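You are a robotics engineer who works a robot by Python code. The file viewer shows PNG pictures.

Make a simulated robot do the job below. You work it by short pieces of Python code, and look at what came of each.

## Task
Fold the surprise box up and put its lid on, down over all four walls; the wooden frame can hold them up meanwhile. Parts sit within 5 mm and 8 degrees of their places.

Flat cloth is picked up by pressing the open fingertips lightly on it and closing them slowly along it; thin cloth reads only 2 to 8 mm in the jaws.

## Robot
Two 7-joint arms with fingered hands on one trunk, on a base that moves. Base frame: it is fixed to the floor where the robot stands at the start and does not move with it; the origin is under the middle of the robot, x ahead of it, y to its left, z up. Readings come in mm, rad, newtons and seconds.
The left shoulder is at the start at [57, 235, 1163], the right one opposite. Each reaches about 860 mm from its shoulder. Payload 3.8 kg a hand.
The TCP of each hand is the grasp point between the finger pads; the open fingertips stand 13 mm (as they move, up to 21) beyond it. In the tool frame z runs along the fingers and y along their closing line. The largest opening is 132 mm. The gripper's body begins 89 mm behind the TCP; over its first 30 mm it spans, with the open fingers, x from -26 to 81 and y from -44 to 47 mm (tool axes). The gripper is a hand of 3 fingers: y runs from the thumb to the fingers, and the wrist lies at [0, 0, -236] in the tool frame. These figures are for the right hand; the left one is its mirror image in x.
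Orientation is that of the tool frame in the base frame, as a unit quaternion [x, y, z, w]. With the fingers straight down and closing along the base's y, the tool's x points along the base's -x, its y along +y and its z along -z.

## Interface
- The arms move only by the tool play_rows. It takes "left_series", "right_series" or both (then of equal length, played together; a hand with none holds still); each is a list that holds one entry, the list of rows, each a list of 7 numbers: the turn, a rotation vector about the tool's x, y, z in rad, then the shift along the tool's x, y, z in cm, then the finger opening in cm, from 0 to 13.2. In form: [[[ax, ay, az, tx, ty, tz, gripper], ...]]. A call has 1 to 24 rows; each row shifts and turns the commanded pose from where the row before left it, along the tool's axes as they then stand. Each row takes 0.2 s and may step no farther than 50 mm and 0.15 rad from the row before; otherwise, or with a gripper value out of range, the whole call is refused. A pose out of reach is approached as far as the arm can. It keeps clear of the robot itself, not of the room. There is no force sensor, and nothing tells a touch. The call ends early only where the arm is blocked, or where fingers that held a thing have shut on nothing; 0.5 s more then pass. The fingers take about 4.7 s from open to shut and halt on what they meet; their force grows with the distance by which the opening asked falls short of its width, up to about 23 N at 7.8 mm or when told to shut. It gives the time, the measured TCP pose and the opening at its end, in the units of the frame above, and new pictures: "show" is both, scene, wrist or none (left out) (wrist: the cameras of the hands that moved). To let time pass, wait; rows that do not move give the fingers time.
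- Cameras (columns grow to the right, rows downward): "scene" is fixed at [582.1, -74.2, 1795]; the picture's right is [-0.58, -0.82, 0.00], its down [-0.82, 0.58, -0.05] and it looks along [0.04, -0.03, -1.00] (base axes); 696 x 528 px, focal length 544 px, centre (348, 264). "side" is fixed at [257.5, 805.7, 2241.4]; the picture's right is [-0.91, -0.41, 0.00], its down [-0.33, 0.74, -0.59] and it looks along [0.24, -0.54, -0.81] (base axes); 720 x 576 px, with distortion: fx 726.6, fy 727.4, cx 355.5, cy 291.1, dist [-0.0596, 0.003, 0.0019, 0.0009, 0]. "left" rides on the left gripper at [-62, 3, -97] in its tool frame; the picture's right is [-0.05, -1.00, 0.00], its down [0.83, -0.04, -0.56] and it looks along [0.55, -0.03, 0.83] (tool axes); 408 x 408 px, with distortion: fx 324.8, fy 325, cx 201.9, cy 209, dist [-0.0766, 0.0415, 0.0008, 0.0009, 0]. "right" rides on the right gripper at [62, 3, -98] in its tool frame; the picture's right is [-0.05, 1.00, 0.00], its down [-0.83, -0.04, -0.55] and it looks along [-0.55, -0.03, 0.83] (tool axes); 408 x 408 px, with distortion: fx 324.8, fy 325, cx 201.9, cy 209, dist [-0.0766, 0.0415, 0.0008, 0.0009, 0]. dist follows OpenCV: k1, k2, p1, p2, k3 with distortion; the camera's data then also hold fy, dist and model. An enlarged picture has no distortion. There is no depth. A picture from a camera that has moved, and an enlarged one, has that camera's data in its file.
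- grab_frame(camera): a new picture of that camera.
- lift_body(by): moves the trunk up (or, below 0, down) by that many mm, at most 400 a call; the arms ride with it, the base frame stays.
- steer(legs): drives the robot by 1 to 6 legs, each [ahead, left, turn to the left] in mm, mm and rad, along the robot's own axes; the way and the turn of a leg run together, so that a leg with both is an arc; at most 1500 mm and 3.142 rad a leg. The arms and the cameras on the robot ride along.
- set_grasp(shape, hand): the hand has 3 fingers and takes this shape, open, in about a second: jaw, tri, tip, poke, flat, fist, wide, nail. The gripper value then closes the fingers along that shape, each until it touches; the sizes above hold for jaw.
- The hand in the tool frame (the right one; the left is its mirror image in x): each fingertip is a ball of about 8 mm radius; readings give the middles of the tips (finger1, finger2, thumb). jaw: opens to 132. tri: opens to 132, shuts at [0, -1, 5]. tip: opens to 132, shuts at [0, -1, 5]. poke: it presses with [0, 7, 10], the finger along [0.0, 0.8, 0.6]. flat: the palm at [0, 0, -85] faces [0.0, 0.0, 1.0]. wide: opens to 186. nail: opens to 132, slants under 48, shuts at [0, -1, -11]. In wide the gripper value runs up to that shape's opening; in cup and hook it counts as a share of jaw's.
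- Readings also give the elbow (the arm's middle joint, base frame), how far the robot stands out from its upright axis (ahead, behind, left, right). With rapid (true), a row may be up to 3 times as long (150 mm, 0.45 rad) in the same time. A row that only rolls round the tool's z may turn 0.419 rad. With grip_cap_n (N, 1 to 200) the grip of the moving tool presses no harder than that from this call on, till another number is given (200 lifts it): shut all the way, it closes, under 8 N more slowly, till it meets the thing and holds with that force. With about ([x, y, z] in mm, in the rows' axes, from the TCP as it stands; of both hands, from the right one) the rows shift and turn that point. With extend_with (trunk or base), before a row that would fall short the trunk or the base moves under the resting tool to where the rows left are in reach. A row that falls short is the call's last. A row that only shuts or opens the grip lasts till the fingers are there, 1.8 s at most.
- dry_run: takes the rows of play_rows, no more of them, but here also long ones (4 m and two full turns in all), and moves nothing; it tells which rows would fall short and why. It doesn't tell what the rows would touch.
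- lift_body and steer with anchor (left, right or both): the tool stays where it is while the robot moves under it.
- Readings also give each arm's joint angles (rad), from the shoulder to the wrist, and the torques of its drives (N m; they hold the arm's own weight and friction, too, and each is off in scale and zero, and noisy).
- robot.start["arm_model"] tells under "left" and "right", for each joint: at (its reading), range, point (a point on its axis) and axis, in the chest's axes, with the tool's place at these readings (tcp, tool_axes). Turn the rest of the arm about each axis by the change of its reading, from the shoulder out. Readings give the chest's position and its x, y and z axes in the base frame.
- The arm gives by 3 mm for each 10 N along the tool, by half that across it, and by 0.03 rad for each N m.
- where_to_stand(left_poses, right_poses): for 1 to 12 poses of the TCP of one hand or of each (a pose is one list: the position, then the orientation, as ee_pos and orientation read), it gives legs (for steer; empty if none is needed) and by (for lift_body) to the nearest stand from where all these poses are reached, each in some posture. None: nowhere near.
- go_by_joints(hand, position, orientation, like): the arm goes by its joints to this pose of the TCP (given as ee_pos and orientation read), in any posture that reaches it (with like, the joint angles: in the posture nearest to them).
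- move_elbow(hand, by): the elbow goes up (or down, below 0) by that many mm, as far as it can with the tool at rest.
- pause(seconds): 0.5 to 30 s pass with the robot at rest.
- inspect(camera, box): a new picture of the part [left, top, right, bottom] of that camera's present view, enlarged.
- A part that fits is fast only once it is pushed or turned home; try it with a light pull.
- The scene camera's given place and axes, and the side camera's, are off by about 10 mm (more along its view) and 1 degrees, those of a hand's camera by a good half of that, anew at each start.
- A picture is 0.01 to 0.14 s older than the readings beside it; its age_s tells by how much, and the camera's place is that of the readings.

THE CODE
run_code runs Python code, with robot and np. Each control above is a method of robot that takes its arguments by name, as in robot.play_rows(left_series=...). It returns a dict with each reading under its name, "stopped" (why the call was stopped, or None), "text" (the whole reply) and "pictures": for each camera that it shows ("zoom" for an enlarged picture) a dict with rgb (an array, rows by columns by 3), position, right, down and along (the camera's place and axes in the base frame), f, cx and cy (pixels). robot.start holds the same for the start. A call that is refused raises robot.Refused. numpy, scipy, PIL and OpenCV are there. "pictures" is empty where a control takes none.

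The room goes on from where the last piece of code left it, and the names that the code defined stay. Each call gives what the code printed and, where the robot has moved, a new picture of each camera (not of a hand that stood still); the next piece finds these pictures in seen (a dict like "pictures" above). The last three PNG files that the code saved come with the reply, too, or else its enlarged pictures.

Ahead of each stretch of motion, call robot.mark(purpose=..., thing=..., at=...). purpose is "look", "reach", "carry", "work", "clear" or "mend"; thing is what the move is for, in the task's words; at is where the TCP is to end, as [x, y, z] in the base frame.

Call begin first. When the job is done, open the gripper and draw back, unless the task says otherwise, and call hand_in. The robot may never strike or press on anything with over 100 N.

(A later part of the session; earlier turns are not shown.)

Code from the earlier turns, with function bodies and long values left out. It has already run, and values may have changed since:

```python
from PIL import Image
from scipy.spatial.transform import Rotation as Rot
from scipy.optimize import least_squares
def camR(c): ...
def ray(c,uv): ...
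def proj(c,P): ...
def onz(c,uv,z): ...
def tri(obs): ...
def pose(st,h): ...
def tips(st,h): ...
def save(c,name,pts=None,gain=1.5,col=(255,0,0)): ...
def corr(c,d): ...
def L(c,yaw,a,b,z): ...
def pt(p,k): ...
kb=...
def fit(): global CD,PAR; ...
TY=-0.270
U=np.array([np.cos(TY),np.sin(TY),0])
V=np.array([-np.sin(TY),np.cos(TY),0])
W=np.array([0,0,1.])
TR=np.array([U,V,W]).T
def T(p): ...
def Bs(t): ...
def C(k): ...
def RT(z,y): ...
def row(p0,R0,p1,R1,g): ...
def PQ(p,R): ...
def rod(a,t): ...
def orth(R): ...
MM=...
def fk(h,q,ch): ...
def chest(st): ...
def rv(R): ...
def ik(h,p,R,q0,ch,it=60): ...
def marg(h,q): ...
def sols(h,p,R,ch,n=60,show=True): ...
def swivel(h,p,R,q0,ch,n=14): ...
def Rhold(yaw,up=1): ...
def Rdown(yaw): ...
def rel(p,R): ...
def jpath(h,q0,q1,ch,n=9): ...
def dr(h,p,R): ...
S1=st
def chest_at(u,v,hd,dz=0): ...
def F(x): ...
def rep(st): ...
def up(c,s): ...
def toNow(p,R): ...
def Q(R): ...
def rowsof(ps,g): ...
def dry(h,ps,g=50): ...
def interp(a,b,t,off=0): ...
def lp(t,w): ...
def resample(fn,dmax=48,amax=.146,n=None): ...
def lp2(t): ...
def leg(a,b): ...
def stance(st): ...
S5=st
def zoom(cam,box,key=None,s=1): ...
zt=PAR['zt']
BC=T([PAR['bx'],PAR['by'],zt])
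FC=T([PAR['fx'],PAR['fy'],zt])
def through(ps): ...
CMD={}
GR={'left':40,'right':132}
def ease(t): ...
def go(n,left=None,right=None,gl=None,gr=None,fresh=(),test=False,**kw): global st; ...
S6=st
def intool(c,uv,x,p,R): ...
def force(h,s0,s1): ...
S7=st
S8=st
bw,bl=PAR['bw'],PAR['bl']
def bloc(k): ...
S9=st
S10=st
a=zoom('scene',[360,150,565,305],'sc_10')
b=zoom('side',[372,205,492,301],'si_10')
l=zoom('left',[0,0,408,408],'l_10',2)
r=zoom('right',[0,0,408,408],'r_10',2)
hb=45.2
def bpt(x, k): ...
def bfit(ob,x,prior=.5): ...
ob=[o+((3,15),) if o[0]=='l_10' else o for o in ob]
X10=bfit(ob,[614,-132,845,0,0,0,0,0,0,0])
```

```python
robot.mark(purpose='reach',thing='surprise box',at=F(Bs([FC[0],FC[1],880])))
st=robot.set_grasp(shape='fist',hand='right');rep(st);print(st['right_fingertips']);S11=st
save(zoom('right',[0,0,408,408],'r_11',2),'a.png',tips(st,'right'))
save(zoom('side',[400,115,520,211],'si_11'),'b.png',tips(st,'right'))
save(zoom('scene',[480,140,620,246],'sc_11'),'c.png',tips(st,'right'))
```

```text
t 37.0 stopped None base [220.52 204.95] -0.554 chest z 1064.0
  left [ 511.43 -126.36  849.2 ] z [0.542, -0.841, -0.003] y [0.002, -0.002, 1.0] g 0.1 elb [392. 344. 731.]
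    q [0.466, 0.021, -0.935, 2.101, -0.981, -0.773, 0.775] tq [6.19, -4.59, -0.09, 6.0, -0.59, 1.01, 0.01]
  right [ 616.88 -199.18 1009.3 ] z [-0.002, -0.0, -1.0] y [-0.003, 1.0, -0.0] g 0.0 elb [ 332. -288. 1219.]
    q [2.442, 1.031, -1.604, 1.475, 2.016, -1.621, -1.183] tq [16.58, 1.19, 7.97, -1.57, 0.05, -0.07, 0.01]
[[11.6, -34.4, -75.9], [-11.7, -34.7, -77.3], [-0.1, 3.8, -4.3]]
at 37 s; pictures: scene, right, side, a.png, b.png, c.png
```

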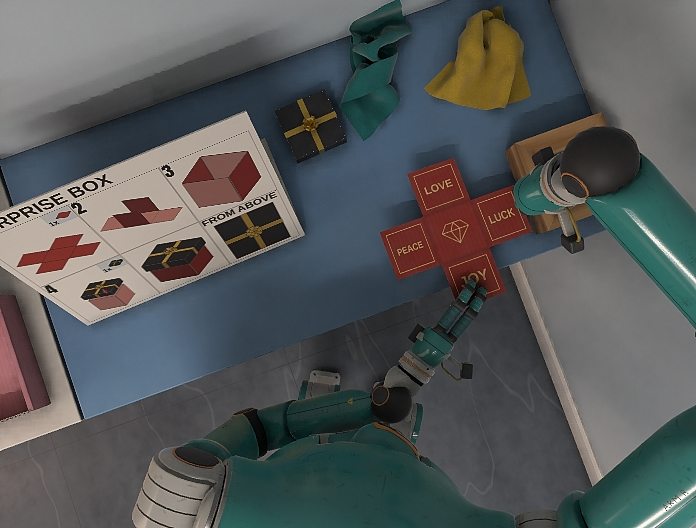

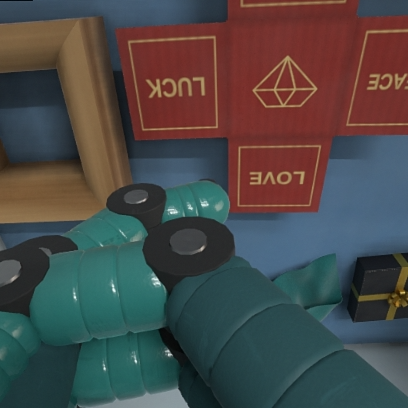

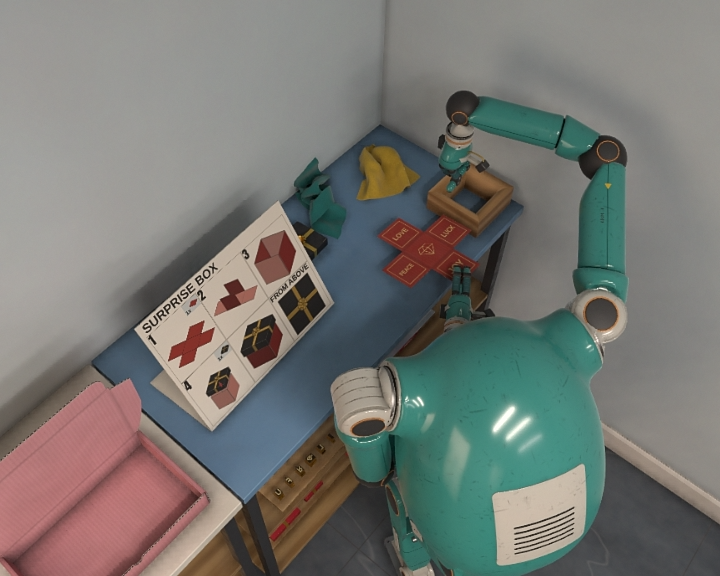

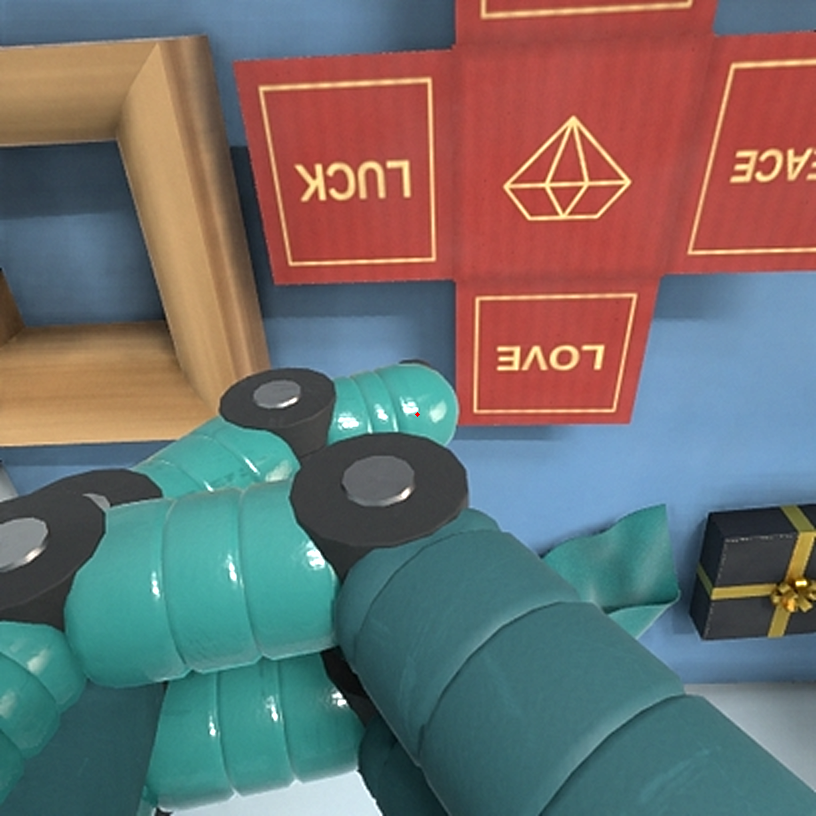

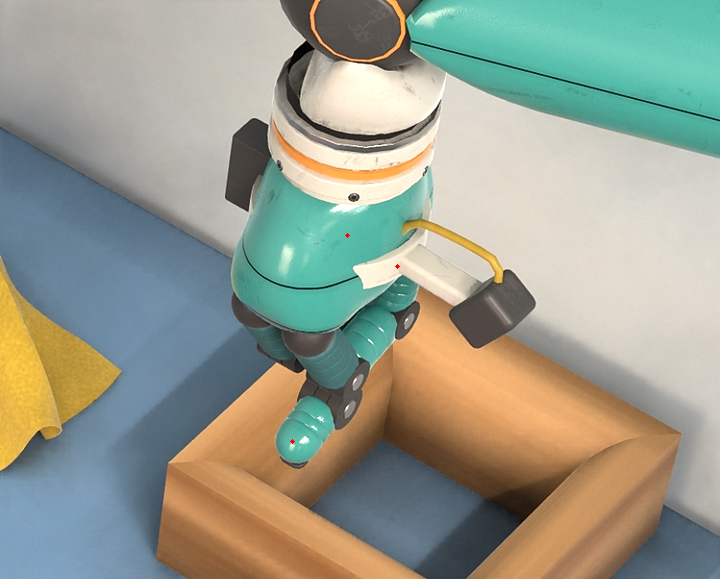

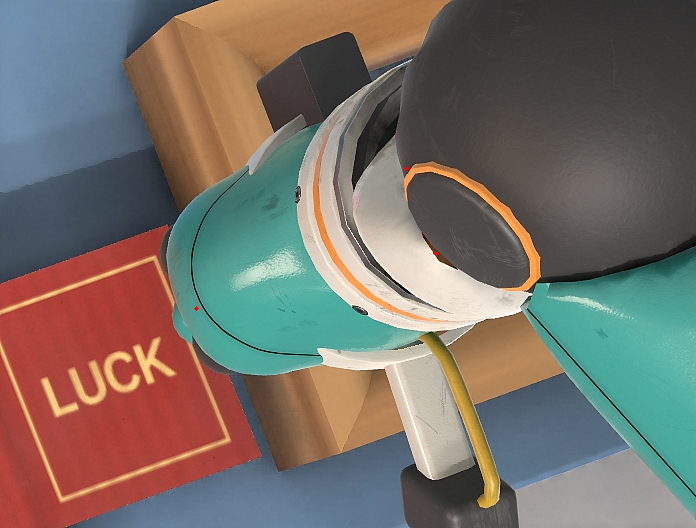

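```python
c=C('r_11');p,R=pose(st,'right')
for nm,uv,x in [('f mid',(378,481),23),('f mid edge',(467,485),22),('f dist',(10,544),22),('f dist edge',(104,530),21),('th dist',(276,394),11),('th mid',(80,507),12),('prox edge',(500,525),14),('prox edge',(815,780),16)]: print(nm,intool(c,uv,x,p,R))
c=C('si_11')
for nm,uv,x in [('f mid',(358,381),23),('f dist',(408,321),22),('th dist',(349,408),11),('f base',(312,338),12)]: print('side',nm,intool(c,uv,x,p,R))
p8,R8=pose(S8,'right')
for nm,uv,x in [('base',(90,640),12),('mid',(226,673),23),('dist',(319,634),22),('tip',(360,592),12)]: print('jaw',nm,intool(C('l_8'),uv,x,p8,R8))
for uv in [(122,107),(644,90),(128,105),(121,114)]: print(rod(W,-(PAR['byaw']-TY))@(T(onz(C('r_6z'),uv,zt+1))-BC))
print('frame from r_11',T(onz(C('r_11'),(206,35),zt))-FC,T(onz(C('r_11'),(159,42),zt+PAR['fh']))-FC,T(onz(C('r_11'),(23,326),zt))-FC)
# blank in hand
pl,Rl=pose(S10,'left');Rb=TR@Rot.from_rotvec(X10[3:6]).as_matrix();pb=Bs(X10[:3])
HB=(Rb.T@(pl-pb),Rb.T@Rl)
def hand_for(c,Rt): Rb=TR@Rt;return Bs(c)+Rb@HB[0],Rb@HB[1]
FY=PAR['fyaw']-TY;rim=zt+PAR['fh']
def Rroll(r): return rod(W,FY)@rod(np.array([1.,0,0]),-r)
way=[CMD['left'],hand_for([622,-155,890],Rroll(.18)),hand_for([637,-250,920],Rroll(.45)),hand_for([FC[0],-332,918],Rroll(.53))]
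fl=through(way)
for t in np.linspace(0,1,11):
    p,R=fl(t);Rb=R@HB[1].T;c=p-Rb@HB[0];x=np.r_[T(c),Rot.from_matrix(TR.T@Rb).as_rotvec(),X10[6:]]
    print('%.1f'%t,'LUCK',bpt(x,(1,-2)).round(),'PEACE',bpt(x,(1,2)).round(),'tcp',T(p).round(),'wrist',T(p-236*R[:,2]).round())
```

```text
f mid [ 23.     0.58 -50.99]
f mid edge [ 22.     8.97 -50.91]
f dist [ 22.   -32.37 -56.51]
f dist edge [ 21.   -25.12 -54.07]
th dist [ 11.   -17.74 -13.76]
th mid [ 12.   -36.78 -40.01]
prox edge [ 14.    12.67 -48.06]
prox edge [ 16.    30.02 -75.54]
side f mid [ 23.     1.85 -50.52]
side f dist [ 22.   -31.35 -56.21]
side th dist [ 11.   -16.89 -13.43]
side f base [ 12.    22.21 -81.58]
jaw base [ 12.    32.4  -93.19]
jaw mid [ 23.    42.79 -39.71]
jaw dist [22.   28.82 -8.69]
jaw tip [12.   11.8   4.96]
[-46.11 -44.43   1.  ]
[-46.1  45.4   1. ]
[-46.39 -43.31   1.  ]
[-45.03 -44.91   1.  ]
frame from r_11 [-79.63  79.53   0.  ] [-79.58  80.46  61.85] [ 46.32 -48.05   0.  ]
0.0 LUCK [ 658. -258.  839.] PEACE [660.  -8. 852.] tcp [ 512. -125.  850.] wrist [384.  74. 850.]
0.1 LUCK [ 662. -267.  878.] PEACE [663. -17. 862.] tcp [ 515. -134.  869.] wrist [388.  62. 843.]
0.2 LUCK [ 665. -277.  911.] PEACE [666. -31. 867.] tcp [ 519. -147.  884.] wrist [392.  45. 832.]
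0.3 LUCK [ 669. -291.  930.] PEACE [670. -49. 869.] tcp [ 522. -164.  894.] wrist [395.  24. 829.]
0.4 LUCK [ 673. -310.  947.] PEACE [674. -72. 871.] tcp [ 526. -185.  902.] wrist [399.  -2. 826.]
0.5 LUCK [ 676. -332.  961.] PEACE [677. -98. 871.] tcp [ 530. -210.  909.] wrist [403. -31. 822.]
0.6 LUCK [ 679. -353.  972.] PEACE [ 680. -126.  868.] tcp [ 533. -234.  913.] wrist [406. -61. 815.]
0.7 LUCK [ 681. -373.  978.] PEACE [ 682. -151.  864.] tcp [ 535. -257.  913.] wrist [408. -89. 808.]
0.8 LUCK [ 683. -395.  980.] PEACE [ 684. -175.  861.] tcp [ 537. -280.  913.] wrist [ 410. -114.  804.]
0.9 LUCK [ 685. -417.  982.] PEACE [ 685. -199.  858.] tcp [ 538. -304.  913.] wrist [ 411. -140.  800.]
1.0 LUCK [ 685. -439.  983.] PEACE [ 686. -224.  854.] tcp [ 539. -328.  911.] wrist [ 412. -166.  795.]
at 37 s; pictures: none, as the robot has not moved
```

```python
GR['right']=0
robot.mark(purpose='carry',thing='surprise box',at=F(way[-1][0]))
ok=go(16,left=lambda t:fl(ease(t)),right=[([FC[0],-345,1003],Rdown(0))]);rep(st);print(st['left_fingertips'],st['right_fingertips']);S12=st
```

```text
t 40.7 stopped None base [220.52 204.95] -0.554 chest z 1062.1
  left [ 538.69 -328.31  910.3 ] z [0.541, -0.684, 0.49] y [-0.055, 0.552, 0.832] g 0.1 elb [449. 129. 834.]
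    q [1.216, -0.344, -0.833, 0.855, -1.927, -0.965, 2.334] tq [14.57, -5.33, 1.7, 6.22, -0.64, -0.41, -0.04]
  right [ 642.79 -343.8  1003.5 ] z [-0.0, 0.002, -1.0] y [-0.003, 1.0, 0.002] g 0.0 elb [ 355. -285. 1187.]
    q [2.337, 0.972, -1.621, 0.93, 1.925, -1.709, -1.672] tq [18.84, 1.71, 6.24, -1.15, -0.01, 0.02, -0.03]
  ! left joints allow a turn about the tool's z of: [1.396, -0.698]
  ! right joints allow a turn about the tool's z of: [4.887, -1.222]
[[-11.4, 7.4, 5.1], [12.1, 6.2, 5.1], [-0.1, -4.6, 3.2]] [[12.1, -33.5, -79.1], [-12.3, -33.1, -79.7], [-0.1, 2.8, -12.8]]
at 41 s; pictures: scene, right, left, side
```

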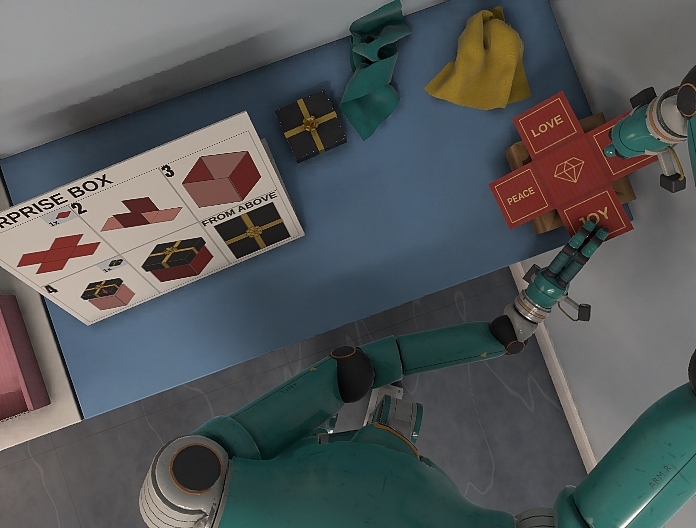

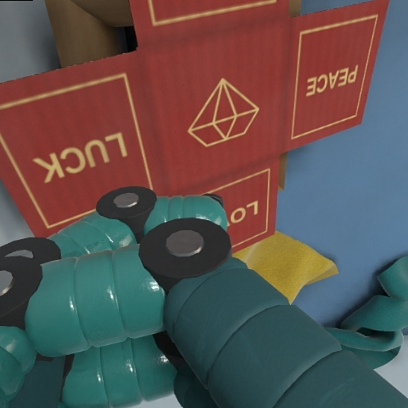

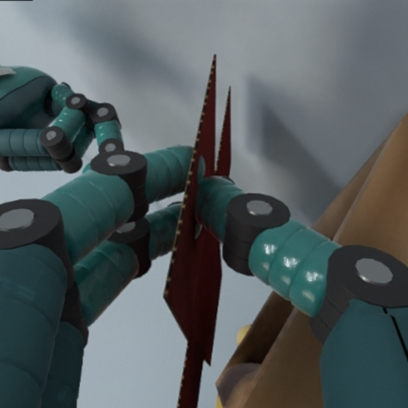

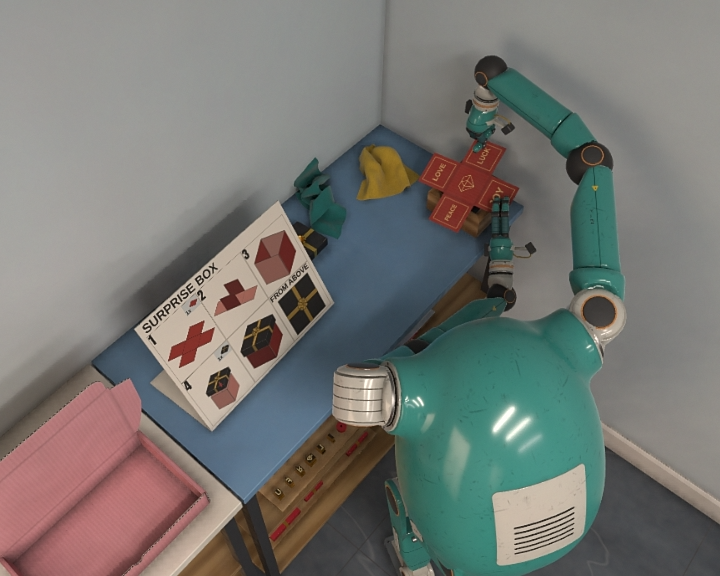

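```python
def four(n,sb=[470,70,696,250],ib=[405,125,545,237]):
    a=zoom('scene',sb,f'sc_{n}');b=zoom('side',ib,f'si_{n}')
    save(a,'a.png');save(b,'b.png')
    l=zoom('left',[0,0,408,408],f'l_{n}',2);r=zoom('right',[0,0,408,408],f'r_{n}',2)
    Image.fromarray(np.clip(np.hstack([r['rgb'],l['rgb']])*1.6,0,255).astype(np.uint8)).save('c.png')
four(12)
```

```text
at 41 s; pictures: a.png, b.png, c.png
```

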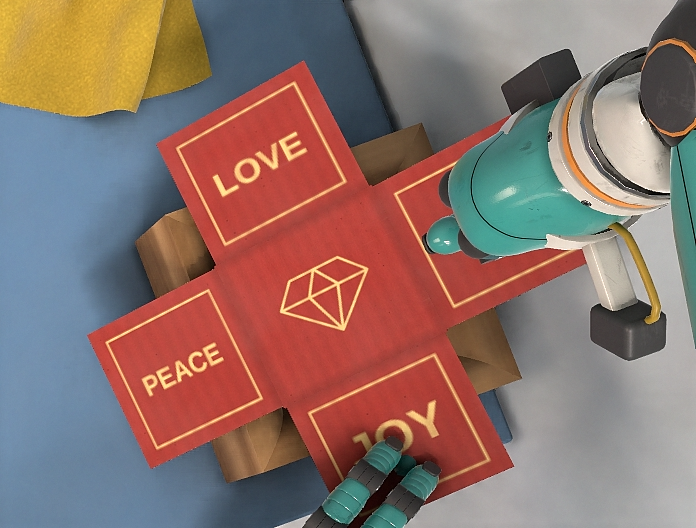

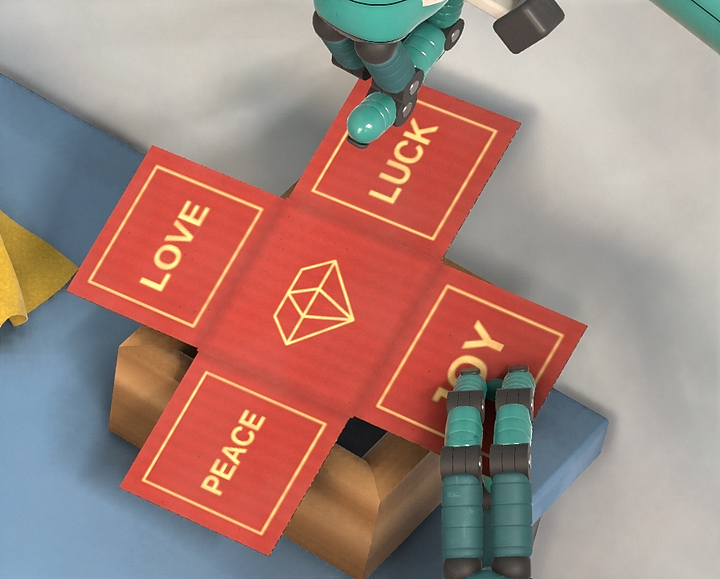

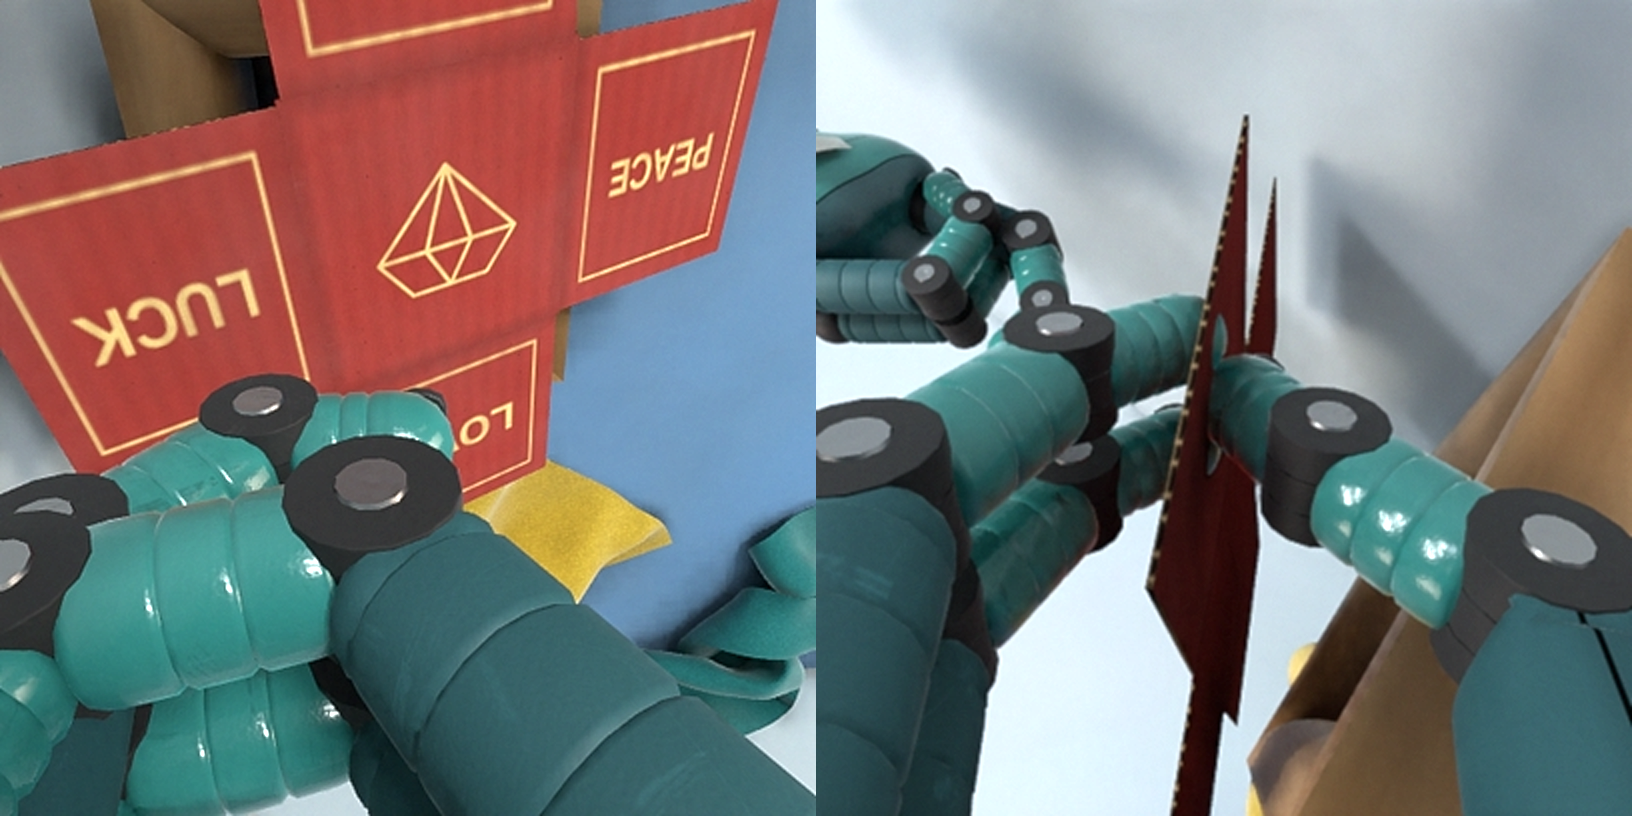

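```python
ob=[('sc_12',(2,1),(156,144)),('sc_12',(2,-1),(303,60)),('sc_12',(1,2),(87,335)),('sc_12',(-1,2),(151,469)),('sc_12',(-2,-1),(514,466)),('sc_12',(1,1),(214,268),2),('sc_12',(1,-1),(370,185),2),('sc_12',(-1,1),(284,407),2),('sc_12',(-1,-1),(446,331),2),
('si_12',(2,1),(68,291)),('si_12',(2,-1),(151,146)),('si_12',(1,2),(121,486)),('si_12',(-1,2),(269,556)),('si_12',(-2,-1),(588,325)),('si_12',(-1,-2),(520,122)),('si_12',(1,1),(197,348),2),('si_12',(1,-1),(288,198),2),('si_12',(-1,1),(352,416),2),('si_12',(-1,-1),(445,260),2),
('r_12',(-1,-1),(274,102),2),('r_12',(-1,1),(580,37),2),('r_12',(1,1),(558,309),2),('r_12',(1,2),(718,249)),('r_12',(2,1),(546,465)),
('l_12',(-2,-1),(1244-816,114),(3,15)),('l_12',(-2,1),(1146-816,587),(3,15)),('l_12',(-1,-2),(1275-816,177),(2,5))]
X12=bfit(ob,[642,-332,910,-.5,0,0,0,0,0,0],.03)
for k in kb.values(): print(k,bpt(X12,k))
pl,Rl=pose(S12,'left');Rb=TR@Rot.from_rotvec(X12[3:6]).as_matrix();pb=Bs(X12[:3])
HB2=(Rb.T@(pl-pb),Rb.T@Rl);print(HB[0],HB2[0],'pivot in tool axes',np.degrees(rv(HB2[1].T@HB[1])))
c=C('r_12');p,R=pose(st,'right')
for nm,uv,x in [('f mid',(371,484),23),('f dist',(-5,562),22),('th dist',(258,402),11),('th mid',(42,510),12),('prox edge',(815,780),16)]: print(nm,intool(c,uv,x,p,R))
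for nm,uv,x in [('f mid',(925-816,273),23),('f dist',(972-816,206),22),('th mid',(1026-816,229),12),('th dist',(1043-816,298),11)]: print('l',nm,intool(C('l_12'),uv,x,p,R))
```

```text
centre [ 641.13 -328.06  907.27] rot deg [-26.48   6.32   4.02] hinges LOVE JOY PEACE LUCK [-0.09 -3.57 -0.22 -0.39] 
res [-0.9  0.2 -0.3  0.6 -0.7  0.3 -0.7 -0.2  0.2 -0.8 -0.3 -0.9  0.2 -0.4 -0.   0.3  0.5 -0.3 -1.9 -0.   0.9 -0.6 -1.8  1.   0.1 -0.8 -0.3 -0.2  0.7
  0.4 -0.2  0.9 -0.9 -0.6  0.1  0.3 -1.   0.1 -1.1 -1.1 -0.7 -2.7  0.2  1.6 -0.4 -0.3 -1.1  0.3 -0.  -0.4 -0.1 -3.  -0.6 -0.4 -0.1 -2.1 -0.1 -0.2]
(2, 1) [ 761.09 -283.57  872.52]
(2, -1) [ 769.22 -362.02  911.25]
(1, -2) [ 696.22 -438.11  956.56]
(-1, -2) [ 609.09 -441.85  967.28]
(-2, -1) [ 520.87 -374.83  937.45]
(-2, 1) [ 512.73 -296.37  898.72]
(-1, 2) [ 585.96 -218.38  857.22]
(1, 2) [ 673.1  -214.65  846.5 ]
[-103.02    6.96   -3.9 ] [-101.97    7.92   -6.66] pivot in tool axes [ 5.76  5.6  -1.49]
f mid [ 23.     1.45 -50.81]
f dist [ 22.   -30.08 -57.85]
th dist [ 11.   -18.27 -15.68]
th mid [ 12.   -38.97 -39.59]
prox edge [ 16.    30.73 -74.13]
l f mid [ 23.     4.55 -46.73]
l f dist [ 22.   -28.41 -56.21]
l th mid [ 12.   -36.88 -39.81]
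l th dist [ 11.   -16.56 -12.68]
at 41 s; pictures: none, as the robot has not moved
```

```python
HB1=HB;HB=HB2
ch=chest(st);q=np.array(st['left_joint angles'])
def tclear(P):
    pts=np.vstack([np.linspace(P[2],P[3],10),np.linspace(P[3],P[4],5),np.linspace(P[4],P[5],10)]);t=T(pts)
    return np.hypot(np.maximum(0,526-t[:,0]),np.maximum(0,np.maximum(t[:,2]-zt,zt-25-t[:,2]))).min()
print('now',T(fk('left',q,ch)[2]).round(),tclear(fk('left',q,ch)[2]))
for c_,r_ in [([FC[0],-342,907],.45),([FC[0],-352,888],.26),([FC[0],FC[1],866],0)]:
    p,R=hand_for(c_,Rroll(r_));print('tcp',T(p),'z',T(R[:,2]),'wrist',T(p-236*R[:,2]))
    for x in sorted(swivel('left',p,R,q,ch),key=lambda x:-x[2]): print('   ',x,T(fk('left',x,ch)[2][3]).round(),'%.0f'%tclear(fk('left',x,ch)[2]))
```

```text
now [[ 362.  318. 1053.]
 [ 415.  361. 1055.]
 [ 428.  298.  983.]
 [ 448.  128.  833.]
 [ 442.   33.  802.]
 [ 410. -166.  794.]
 [ 440. -204.  821.]] 82.36043866986894
tcp [ 539.92 -337.34  897.56] z [ 0.44 -0.71  0.54] wrist [ 435.01 -168.93  769.78]
    [ 1.25 -0.35 -0.79  0.71 -2.14 -0.95  2.49] [453. 121. 841.] 72
    [ 1.29 -0.31 -0.9   0.71 -1.99 -0.99  2.46] [463. 119. 845.] 63
    [ 1.34 -0.29 -1.01  0.71 -1.85 -1.05  2.44] [473. 117. 851.] 54
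    [ 1.39 -0.26 -1.12  0.71 -1.7  -1.1   2.43] [483. 113. 858.] 47
    [ 1.44 -0.24 -1.24  0.72 -1.56 -1.16  2.42] [491. 109. 867.] 43
    [ 1.5  -0.23 -1.36  0.72 -1.42 -1.21  2.43] [498. 103. 876.] 43
    [ 1.56 -0.22 -1.47  0.72 -1.28 -1.27  2.44] [503.  98. 887.] 46
    [ 1.61 -0.22 -1.59  0.72 -1.14 -1.32  2.46] [507.  92. 898.] 50
    [ 1.67 -0.22 -1.71  0.72 -1.01 -1.38  2.49] [508.  85. 909.] 54
    [ 1.73 -0.23 -1.83  0.72 -0.87 -1.42  2.53] [507.  79. 921.] 59
    [ 1.79 -0.25 -1.95  0.72 -0.73 -1.46  2.57] [504.  73. 932.] 63
    [ 1.84 -0.27 -2.06  0.71 -0.59 -1.5   2.61] [500.  67. 942.] 68
    [ 1.89 -0.3  -2.18  0.71 -0.45 -1.53  2.66] [493.  61. 952.] 72
    [ 1.93 -0.33 -2.3   0.71 -0.31 -1.55  2.71] [485.  56. 960.] 76
    [ 1.98 -0.37 -2.42  0.71 -0.17 -1.56  2.77] [476.  52. 967.] 80
tcp [ 539.92 -345.63  879.53] z [ 0.44 -0.8   0.4 ] wrist [ 435.11 -156.11  785.77]
    [ 1.11 -0.36 -0.65  0.9  -2.19 -0.66  2.26] [436. 141. 819.] 88
    [ 1.15 -0.32 -0.74  0.9  -2.04 -0.71  2.21] [450. 141. 821.] 76
    [ 1.2  -0.28 -0.84  0.91 -1.89 -0.76  2.18] [465. 139. 825.] 63
    [ 1.25 -0.24 -0.94  0.91 -1.75 -0.83  2.15] [479. 136. 831.] 51
    [ 1.31 -0.2  -1.05  0.91 -1.61 -0.9   2.14] [493. 133. 839.] 41
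    [ 1.37 -0.17 -1.16  0.91 -1.48 -0.97  2.14] [506. 128. 850.] 32
    [ 1.44 -0.15 -1.27  0.91 -1.35 -1.04  2.16] [517. 122. 862.] 31
    [ 1.51 -0.13 -1.38  0.92 -1.22 -1.11  2.18] [526. 114. 876.] 36
    [ 1.58 -0.12 -1.5   0.92 -1.09 -1.18  2.21] [533. 107. 891.] 42
    [ 1.65 -0.12 -1.61  0.92 -0.97 -1.24  2.26] [536.  98. 906.] 48
    [ 1.72 -0.13 -1.73  0.92 -0.84 -1.3   2.3 ] [537.  90. 922.] 54
    [ 1.79 -0.15 -1.84  0.91 -0.72 -1.36  2.36] [535.  81. 938.] 60
    [ 1.86 -0.17 -1.96  0.91 -0.59 -1.4   2.42] [531.  73. 953.] 65
    [ 1.92 -0.2  -2.07  0.91 -0.46 -1.44  2.48] [523.  65. 967.] 70
    [ 1.98 -0.23 -2.18  0.91 -0.33 -1.47  2.55] [514.  58. 980.] 75
    [ 2.04 -0.27 -2.29  0.91 -0.2  -1.48  2.62] [502.  51. 991.] 79
    [ 2.09 -0.32 -2.4   0.9  -0.07 -1.49  2.69] [ 488.   46. 1000.] 83
tcp [ 539.93 -349.49  859.34] z [ 0.44 -0.88  0.18] wrist [ 435.19 -142.21  817.34]
    [ 1.03 -0.35 -0.63  1.11 -1.65 -0.45  1.56] [429. 157. 805.] 92
    [ 1.09 -0.29 -0.72  1.11 -1.52 -0.53  1.55] [449. 157. 807.] 77
    [ 1.15 -0.23 -0.83  1.12 -1.4  -0.62  1.57] [471. 155. 812.] 56
    [ 1.22 -0.18 -0.93  1.12 -1.29 -0.7   1.6 ] [492. 152. 821.] 39
    [ 1.29 -0.13 -1.04  1.12 -1.19 -0.79  1.65] [512. 147. 832.] 29
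    [ 1.37 -0.09 -1.15  1.13 -1.09 -0.88  1.7 ] [529. 140. 847.] 26
    [ 1.45 -0.06 -1.27  1.13 -0.99 -0.96  1.76] [544. 133. 864.] 35
    [ 1.53 -0.04 -1.38  1.13 -0.89 -1.03  1.82] [555. 124. 883.] 45
    [ 1.62 -0.03 -1.49  1.13 -0.79 -1.1   1.89] [563. 114. 903.] 54
    [ 1.7  -0.03 -1.6   1.13 -0.69 -1.16  1.97] [567. 104. 924.] 62
    [ 1.79 -0.03 -1.72  1.13 -0.59 -1.22  2.05] [567.  94. 945.] 69
    [ 1.87 -0.05 -1.83  1.13 -0.48 -1.27  2.13] [564.  84. 966.] 75
    [ 1.95 -0.08 -1.94  1.13 -0.38 -1.3   2.22] [557.  73. 985.] 80
    [ 2.03 -0.11 -2.05  1.12 -0.27 -1.33  2.31] [ 546.   64. 1003.] 84
    [ 2.11 -0.16 -2.16  1.12 -0.15 -1.35  2.4 ] [ 533.   55. 1020.] 88
at 41 s; pictures: none, as the robot has not moved
```

```python
def elbc(P,A):
    M=np.zeros((3,3));b=np.zeros(3)
    for i in (2,4): m=np.eye(3)-np.outer(A[i],A[i]);M+=m;b+=m@P[i]
    return np.linalg.solve(M,b)
def tdist(p):
    t=np.atleast_2d(T(p));return np.hypot(np.maximum(0,526-t[:,0]),np.maximum(0,np.maximum(t[:,2]-zt,zt-25-t[:,2]))).min()
def tclear2(h,q,ch):
    p,R,P,A=fk(h,q,ch);E=elbc(P,A)
    return min(tdist(E)-46,tdist(np.linspace(E,P[5],15))-40,tdist(np.linspace(E,P[2],10))-47)
def showsw(p,R,ch,q):
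    print('tcp',T(p),'z',T(R[:,2]),'wrist',T(p-236*R[:,2]))
    print('   ',[(int(fk('left',x,ch)[2][3][2]),int(tclear2('left',x,ch))) for x in sorted(swivel('left',p,R,q,ch,n=22),key=lambda x:-x[2])])
P_,A_=fk('right',np.array(S1['right_joint angles']),chest(S1))[2:];print('right elbow centre at block',T(elbc(P_,A_)))
showsw(*pose(st,'left'),ch,q)
for tp,r_,yaw in [([540,-338,900],.45,-1.05),([540,-345,886],.28,-1.08),([540,-350,866],0.04,-1.1),([540,-350,866],0.04,-1.0)]:
    showsw(Bs(tp),rod(U,-r_)@rod(V,-.04)@Rhold(yaw),ch,q)
```

```text
right elbow centre at block [ 310.93 -444.65 1298.02]
tcp [ 538.69 -328.31  910.3 ] z [ 0.54 -0.68  0.49] wrist [ 411.03 -166.97  794.68]
    [(833, 19), (839, 2), (847, -9), (856, -9), (867, 2), (880, 12), (894, 19), (909, 27), (923, 33), (938, 40), (952, 46), (965, 52), (978, 57), (988, 61), (997, 66)]
tcp [ 540. -338.  900.] z [ 0.5  -0.77  0.4 ] wrist [ 422.67 -155.71  806.73]
    [(817, 36), (820, 15), (826, -5), (834, -24), (845, -25), (858, -9), (872, 2), (889, 11), (906, 19), (924, 26), (942, 33), (959, 39), (976, 45), (991, 50), (1004, 54), (1016, 57), (1025, 60)]
tcp [ 540. -345.  886.] z [ 0.47 -0.84  0.26] wrist [ 428.86 -146.19  824.2 ]
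    [(808, 36), (812, 11), (819, -13), (829, -38), (841, -29), (857, -10), (875, 5), (894, 15), (914, 24), (935, 32), (956, 39), (976, 45), (995, 50), (1013, 53), (1028, 57), (1041, 58), (1052, 60), (1059, 60)]
tcp [ 540. -350.  866.] z [ 0.45 -0.89  0.05] wrist [ 433.04 -140.01  853.31]
    [(805, 63), (806, 36), (810, 4), (819, -25), (831, -44), (847, -24), (866, -2), (886, 22), (909, 33), (933, 43), (957, 51), (980, 57), (1003, 61), (1025, 64), (1044, 66), (1062, 66), (1076, 66), (1087, 66), (1094, 66)]
tcp [ 540. -350.  866.] z [ 0.54 -0.84  0.06] wrist [ 412.59 -151.78  852.96]
    [(814, 59), (816, 28), (823, 0), (833, -27), (846, -26), (863, -6), (881, 16), (902, 34), (924, 47), (946, 57), (969, 65), (991, 72), (1012, 77), (1031, 81), (1048, 84), (1063, 84), (1075, 84), (1084, 84)]
at 41 s; pictures: none, as the robot has not moved
```

```python
def track(h,fn,q,ch,n=60,m=.055,w=None):
    old=MM[h]['rg'].copy();MM[h]['rg']=old+[m,-m];out=[]
    try:
        for t in np.linspace(0,1,n+1)[1:]:
            q,ok=ik(h,*fn(t),q,ch,10);out.append(q)
    finally: MM[h]['rg']=old
    return out
qq=lambda s,h:np.array(s[h+'_joint angles'])
for h,a,b,fn in [('left',S8,S9,None),('left',S9,S10,None),('left',S10,S12,through(way)),('right',S5,S6,None),('right',S7,S8,None),('right',S9,S10,None),('right',S11,S12,None)]:
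    fn=fn or through([pose(a,h),pose(b,h)])
    q1=track(h,fn,qq(a,h),chest(b))[-1];print(h,q1,qq(b,h),T(fk(h,q1,chest(b))[2][3]).round(),T(b[h+'_elbow']).round())
for yaw in [-1.0,-1.05,-1.1]:
    fn=through([pose(st,'left')]+[(Bs(tp),rod(U,-r_)@rod(V,-.05)@Rhold(yaw)) for tp,r_ in [([540,-340,905],.52),([540,-346,888],.33),([540,-350,866],0.05)]])
    qs=track('left',fn,qq(st,'left'),ch);print(yaw,[int(tclear2('left',x,ch)) for x in qs[::6]],qs[-1])
```

```text
left [ 0.39  0.05 -0.93  1.99 -1.17 -0.65  0.99] [ 0.38  0.04 -0.93  1.99 -1.16 -0.64  0.97] [377. 369. 730.] [374. 369. 729.]
left [ 0.46  0.01 -0.93  2.09 -0.99 -0.76  0.78] [ 0.47  0.02 -0.94  2.1  -0.98 -0.77  0.77] [389. 346. 730.] [392. 344. 731.]
left [ 1.22 -0.34 -0.84  0.86 -1.93 -0.96  2.33] [ 1.22 -0.34 -0.83  0.85 -1.93 -0.96  2.33] [450. 128. 833.] [449. 129. 834.]
right [ 2.24  0.6  -1.68  1.48  1.84 -1.28 -0.82] [ 2.25  0.6  -1.69  1.48  1.84 -1.27 -0.83] [ 440. -216. 1140.] [ 441. -216. 1141.]
right [ 2.2   0.92 -1.74  1.75  1.78 -1.23 -0.91] [ 2.21  0.92 -1.75  1.76  1.78 -1.22 -0.91] [ 370. -290. 1147.] [ 371. -288. 1147.]
right [ 2.45  1.03 -1.62  1.47  2.03 -1.61 -1.19] [ 2.44  1.03 -1.6   1.48  2.02 -1.62 -1.19] [ 332. -286. 1221.] [ 332. -288. 1219.]
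right [ 2.35  0.97 -1.64  0.93  1.94 -1.7  -1.67] [ 2.34  0.97 -1.62  0.93  1.93 -1.71 -1.67] [ 354. -287. 1190.] [ 355. -285. 1187.]
-1.0 [19, 17, 19, 22, 27, 30, 32, 33, 34, 35] [ 1.11 -0.35 -0.72  1.14 -1.26 -0.68  1.31]
-1.05 [18, 12, 12, 16, 22, 29, 38, 40, 40, 41] [ 1.07 -0.35 -0.68  1.18 -1.23 -0.59  1.23]
-1.1 [17, 8, 0, 3, 8, 17, 28, 42, 46, 46] [ 1.04 -0.35 -0.64  1.21 -1.18 -0.5   1.15]
at 41 s; pictures: none, as the robot has not moved
```

```python
def Rh(r,p,y): return rod(U,-r)@rod(V,p)@Rhold(y)
wl=[([539,-340,905],Rh(.55,-.065,-1.0)),([540,-346,888],Rh(.34,-.075,-1.04)),([540,-350,866],Rh(.04,-.05,-1.09))]
fn=through([CMD['left']]+[(Bs(p),R) for p,R in wl]);qs=track('left',fn,qq(st,'left'),ch);cl=[int(tclear2('left',x,ch)) for x in qs[::5]];print(cl)
def blank_from(p,R): Rb=R@HB[1].T;c=p-Rb@HB[0];return np.r_[T(c),Rot.from_matrix(TR.T@Rb).as_rotvec(),X12[6:]]
for t in np.linspace(0,1,7):
    x=blank_from(*fn(t));print(x[:3],np.degrees(x[3:6]),bpt(x,(1,-2)).round(),bpt(x,(-1,-2)).round())
if min(cl)>=10:
    robot.mark(purpose='carry',thing='surprise box',at=F(Bs(wl[-1][0])))
    go(9,left=wl[:2],right=[([FC[0],-352,930],Rdown(0))]);rep(st);print(st['left_fingertips'],st['right_fingertips']);S13=st
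    four(13)
```

```text
[18, 14, 11, 8, 7, 8, 11, 16, 22, 28, 35, 38]
[ 641.32 -327.34  908.47] [-26.63   6.12   3.94] [ 696. -437.  958.] [ 609. -441.  969.]
[ 641.58 -341.1   900.86] [-22.75   5.45   4.02] [ 696. -454.  944.] [ 609. -459.  953.]
[ 642.18 -345.47  894.2 ] [-17.17   4.72   3.31] [ 694. -463.  926.] [ 607. -467.  934.]
[ 642.46 -348.75  887.56] [-11.58   4.1    2.6 ] [ 693. -470.  909.] [ 605. -473.  915.]
[ 642.4  -352.2   879.42] [-5.96  4.34  1.83] [ 691. -475.  888.] [ 603. -478.  895.]
[ 642.3  -355.23  871.35] [-0.34  4.57  1.06] [ 688. -479.  868.] [ 601. -481.  875.]
[ 642.18 -357.58  863.38] [5.28 4.8  0.29] [ 686. -482.  848.] [ 599. -482.  855.]
at 41 s; pictures: none, as the robot has not moved
```

```python
wl=[([539,-339,908],Rh(.585,-.055,-.985)),([539.5,-346,890],Rh(.38,-.04,-1.0)),([540,-350,867],Rh(.07,-.04,-1.09))]
fn=through([CMD['left']]+[(Bs(p),R) for p,R in wl]);qs=track('left',fn,qq(st,'left'),ch);cl=[int(tclear2('left',x,ch)) for x in qs[::5]];print(cl)
for t in np.linspace(0,1,9):
    x=blank_from(*fn(t));print(x[:3],np.degrees(x[3:6]),bpt(x,(1,-2)).round(),bpt(x,(-1,-2)).round())
if min(cl)>=12:
    robot.mark(purpose='carry',thing='surprise box',at=F(Bs(wl[-1][0])))
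    go(9,left=wl[:2],right=[([FC[0],-352,930],Rdown(0))]);rep(st);print(st['left_fingertips'],st['right_fingertips']);S13=st
    four(13)
```

```text
[18, 13, 8, 5, 3, 2, 2, 2, 4, 5, 7, 8]
[ 641.32 -327.34  908.47] [-26.63   6.12   3.94] [ 696. -437.  958.] [ 609. -441.  969.]
[ 641.45 -338.63  903.21] [-25.63   6.6    4.71] [ 698. -449.  950.] [ 611. -454.  962.]
[ 641.63 -342.43  896.83] [-21.38   6.62   4.56] [ 697. -456.  936.] [ 610. -461.  947.]
[ 641.81 -344.77  889.63] [-17.14   6.64   4.41] [ 697. -462.  920.] [ 610. -467.  931.]
[ 641.96 -347.13  883.56] [-12.94   6.54   3.93] [ 696. -466.  905.] [ 608. -471.  916.]
[ 642.08 -350.2   878.31] [-8.82  6.25  2.99] [ 693. -472.  892.] [ 606. -476.  901.]
[ 642.16 -353.09  873.2 ] [-4.69  5.97  2.05] [ 691. -476.  878.] [ 603. -479.  887.]
[ 642.18 -355.65  868.28] [-0.56  5.67  1.11] [ 688. -480.  865.] [ 601. -482.  873.]
[ 642.14 -357.73  863.59] [3.57 5.37 0.16] [ 686. -482.  851.] [ 598. -483.  859.]
at 41 s; pictures: none, as the robot has not moved
```

```python
best=[]
for y1 in [-.97,-1.0]:
  for z1 in [908,916]:
    for p1 in [-.03,-.06]:
      for y2 in [-1.0,-1.04,-1.08]:
        for p2 in [0,-.04,-.08]:
            w=[([539,-339,z1],Rh(.585,p1,y1)),([539.5,-346,892],Rh(.34,p2,y2)),([540,-350,867],Rh(.06,-.04,-1.09))]
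            fn=through([CMD['left']]+[(Bs(p),R) for p,R in w]);qs=track('left',fn,qq(st,'left'),ch,n=30);cl=[int(tclear2('left',x,ch)) for x in qs[2::3]]
            best.append((min(cl),y1,z1,p1,y2,p2,cl))
best.sort(reverse=True)
for b in best[:12]:print(b)
P_,A_=fk('left',qq(st,'left'),ch)[2:];print(T(elbc(P_,A_)),T(P_[3]))
save(zoom('scene',[270,280,470,432]),'a.png',[elbc(P_,A_),P_[3],P_[4]],gain=2)
```

```text
(14, -1.0, 916, -0.03, -1.0, 0, [14, 14, 16, 21, 27, 31, 35, 41, 43, 44])
(13, -1.0, 916, -0.03, -1.0, -0.04, [14, 13, 15, 19, 24, 28, 34, 40, 43, 44])
(13, -1.0, 916, -0.03, -1.0, -0.08, [14, 13, 15, 17, 22, 26, 31, 39, 43, 44])
(12, -1.0, 908, -0.03, -1.0, 0, [13, 12, 13, 17, 23, 26, 31, 35, 39, 39])
(12, -1.0, 908, -0.03, -1.0, -0.04, [13, 12, 12, 15, 21, 24, 29, 35, 40, 41])
(12, -1.0, 908, -0.03, -1.0, -0.08, [13, 12, 12, 14, 18, 22, 27, 34, 40, 43])
(11, -1.0, 916, -0.03, -1.04, 0, [14, 11, 12, 14, 19, 24, 31, 38, 44, 45])
(11, -1.0, 916, -0.03, -1.04, -0.04, [14, 11, 11, 13, 16, 21, 29, 37, 44, 45])
(11, -1.0, 916, -0.06, -1.0, 0, [13, 11, 12, 15, 21, 24, 28, 33, 36, 36])
(11, -1.0, 916, -0.06, -1.0, -0.04, [13, 11, 11, 14, 19, 22, 27, 32, 37, 38])
(11, -1.0, 916, -0.06, -1.0, -0.08, [13, 11, 11, 13, 17, 20, 25, 31, 37, 40])
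(10, -1.0, 916, -0.03, -1.04, -0.08, [14, 11, 10, 11, 14, 19, 27, 36, 44, 45])
[459.64 140.63 805.82] [448.26 127.75 833.39]
at 41 s; pictures: a.png
```

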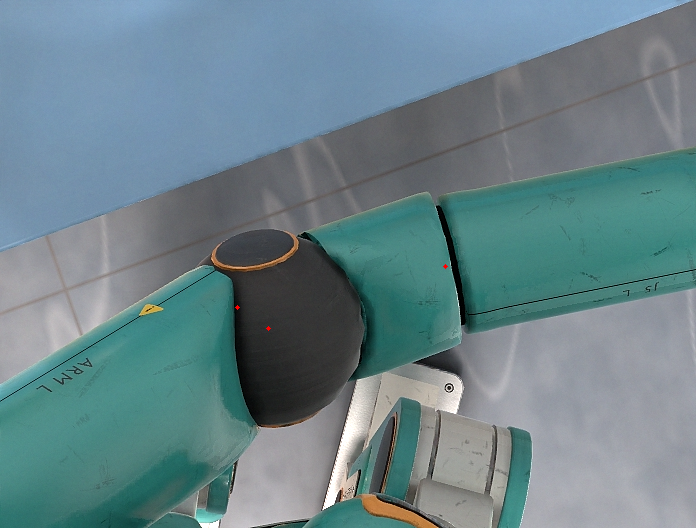

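```python
wl=[([539,-339,913],Rh(.585,-.04,-1.0)),([539.5,-346,891],Rh(.34,-.08,-1.01)),([540,-350,867],Rh(.06,-.04,-1.09))]
robot.mark(purpose='carry',thing='surprise box',at=F(Bs(wl[-1][0])))
go(9,left=wl[:2],right=[([FC[0],-352,930],Rdown(0))]);rep(st);print(st['left_fingertips'],st['right_fingertips']);S13=st
four(13)
```

```text
t 42.9 stopped None base [220.52 204.95] -0.554 chest z 1062.4
  left [ 538.84 -344.97  891.1 ] z [0.528, -0.785, 0.323] y [-0.081, 0.331, 0.94] g 0.1 elb [461. 135. 831.]
    q [1.225, -0.29, -0.876, 0.976, -1.609, -0.829, 1.951] tq [15.54, -5.28, 1.91, 5.93, -0.75, -0.22, 0.02]
  right [ 642.15 -351.97  929.6 ] z [-0.002, -0.0, -1.0] y [-0.003, 1.0, -0.0] g 0.0 elb [ 346. -303. 1159.]
    q [2.234, 1.002, -1.663, 1.033, 1.918, -1.555, -1.644] tq [18.73, 2.53, 7.0, -1.13, 0.01, -0.01, 0.02]
  ! left joints allow a turn about the tool's z of: [4.887, -1.047]
  ! right joints allow a turn about the tool's z of: [4.887, -1.396]
[[-11.4, 7.4, 5.1], [12.1, 6.2, 5.1], [-0.1, -4.6, 3.2]] [[12.1, -33.5, -79.1], [-12.3, -33.1, -79.7], [-0.1, 2.8, -12.8]]
at 43 s; pictures: scene, right, left, side, a.png, b.png, c.png
```

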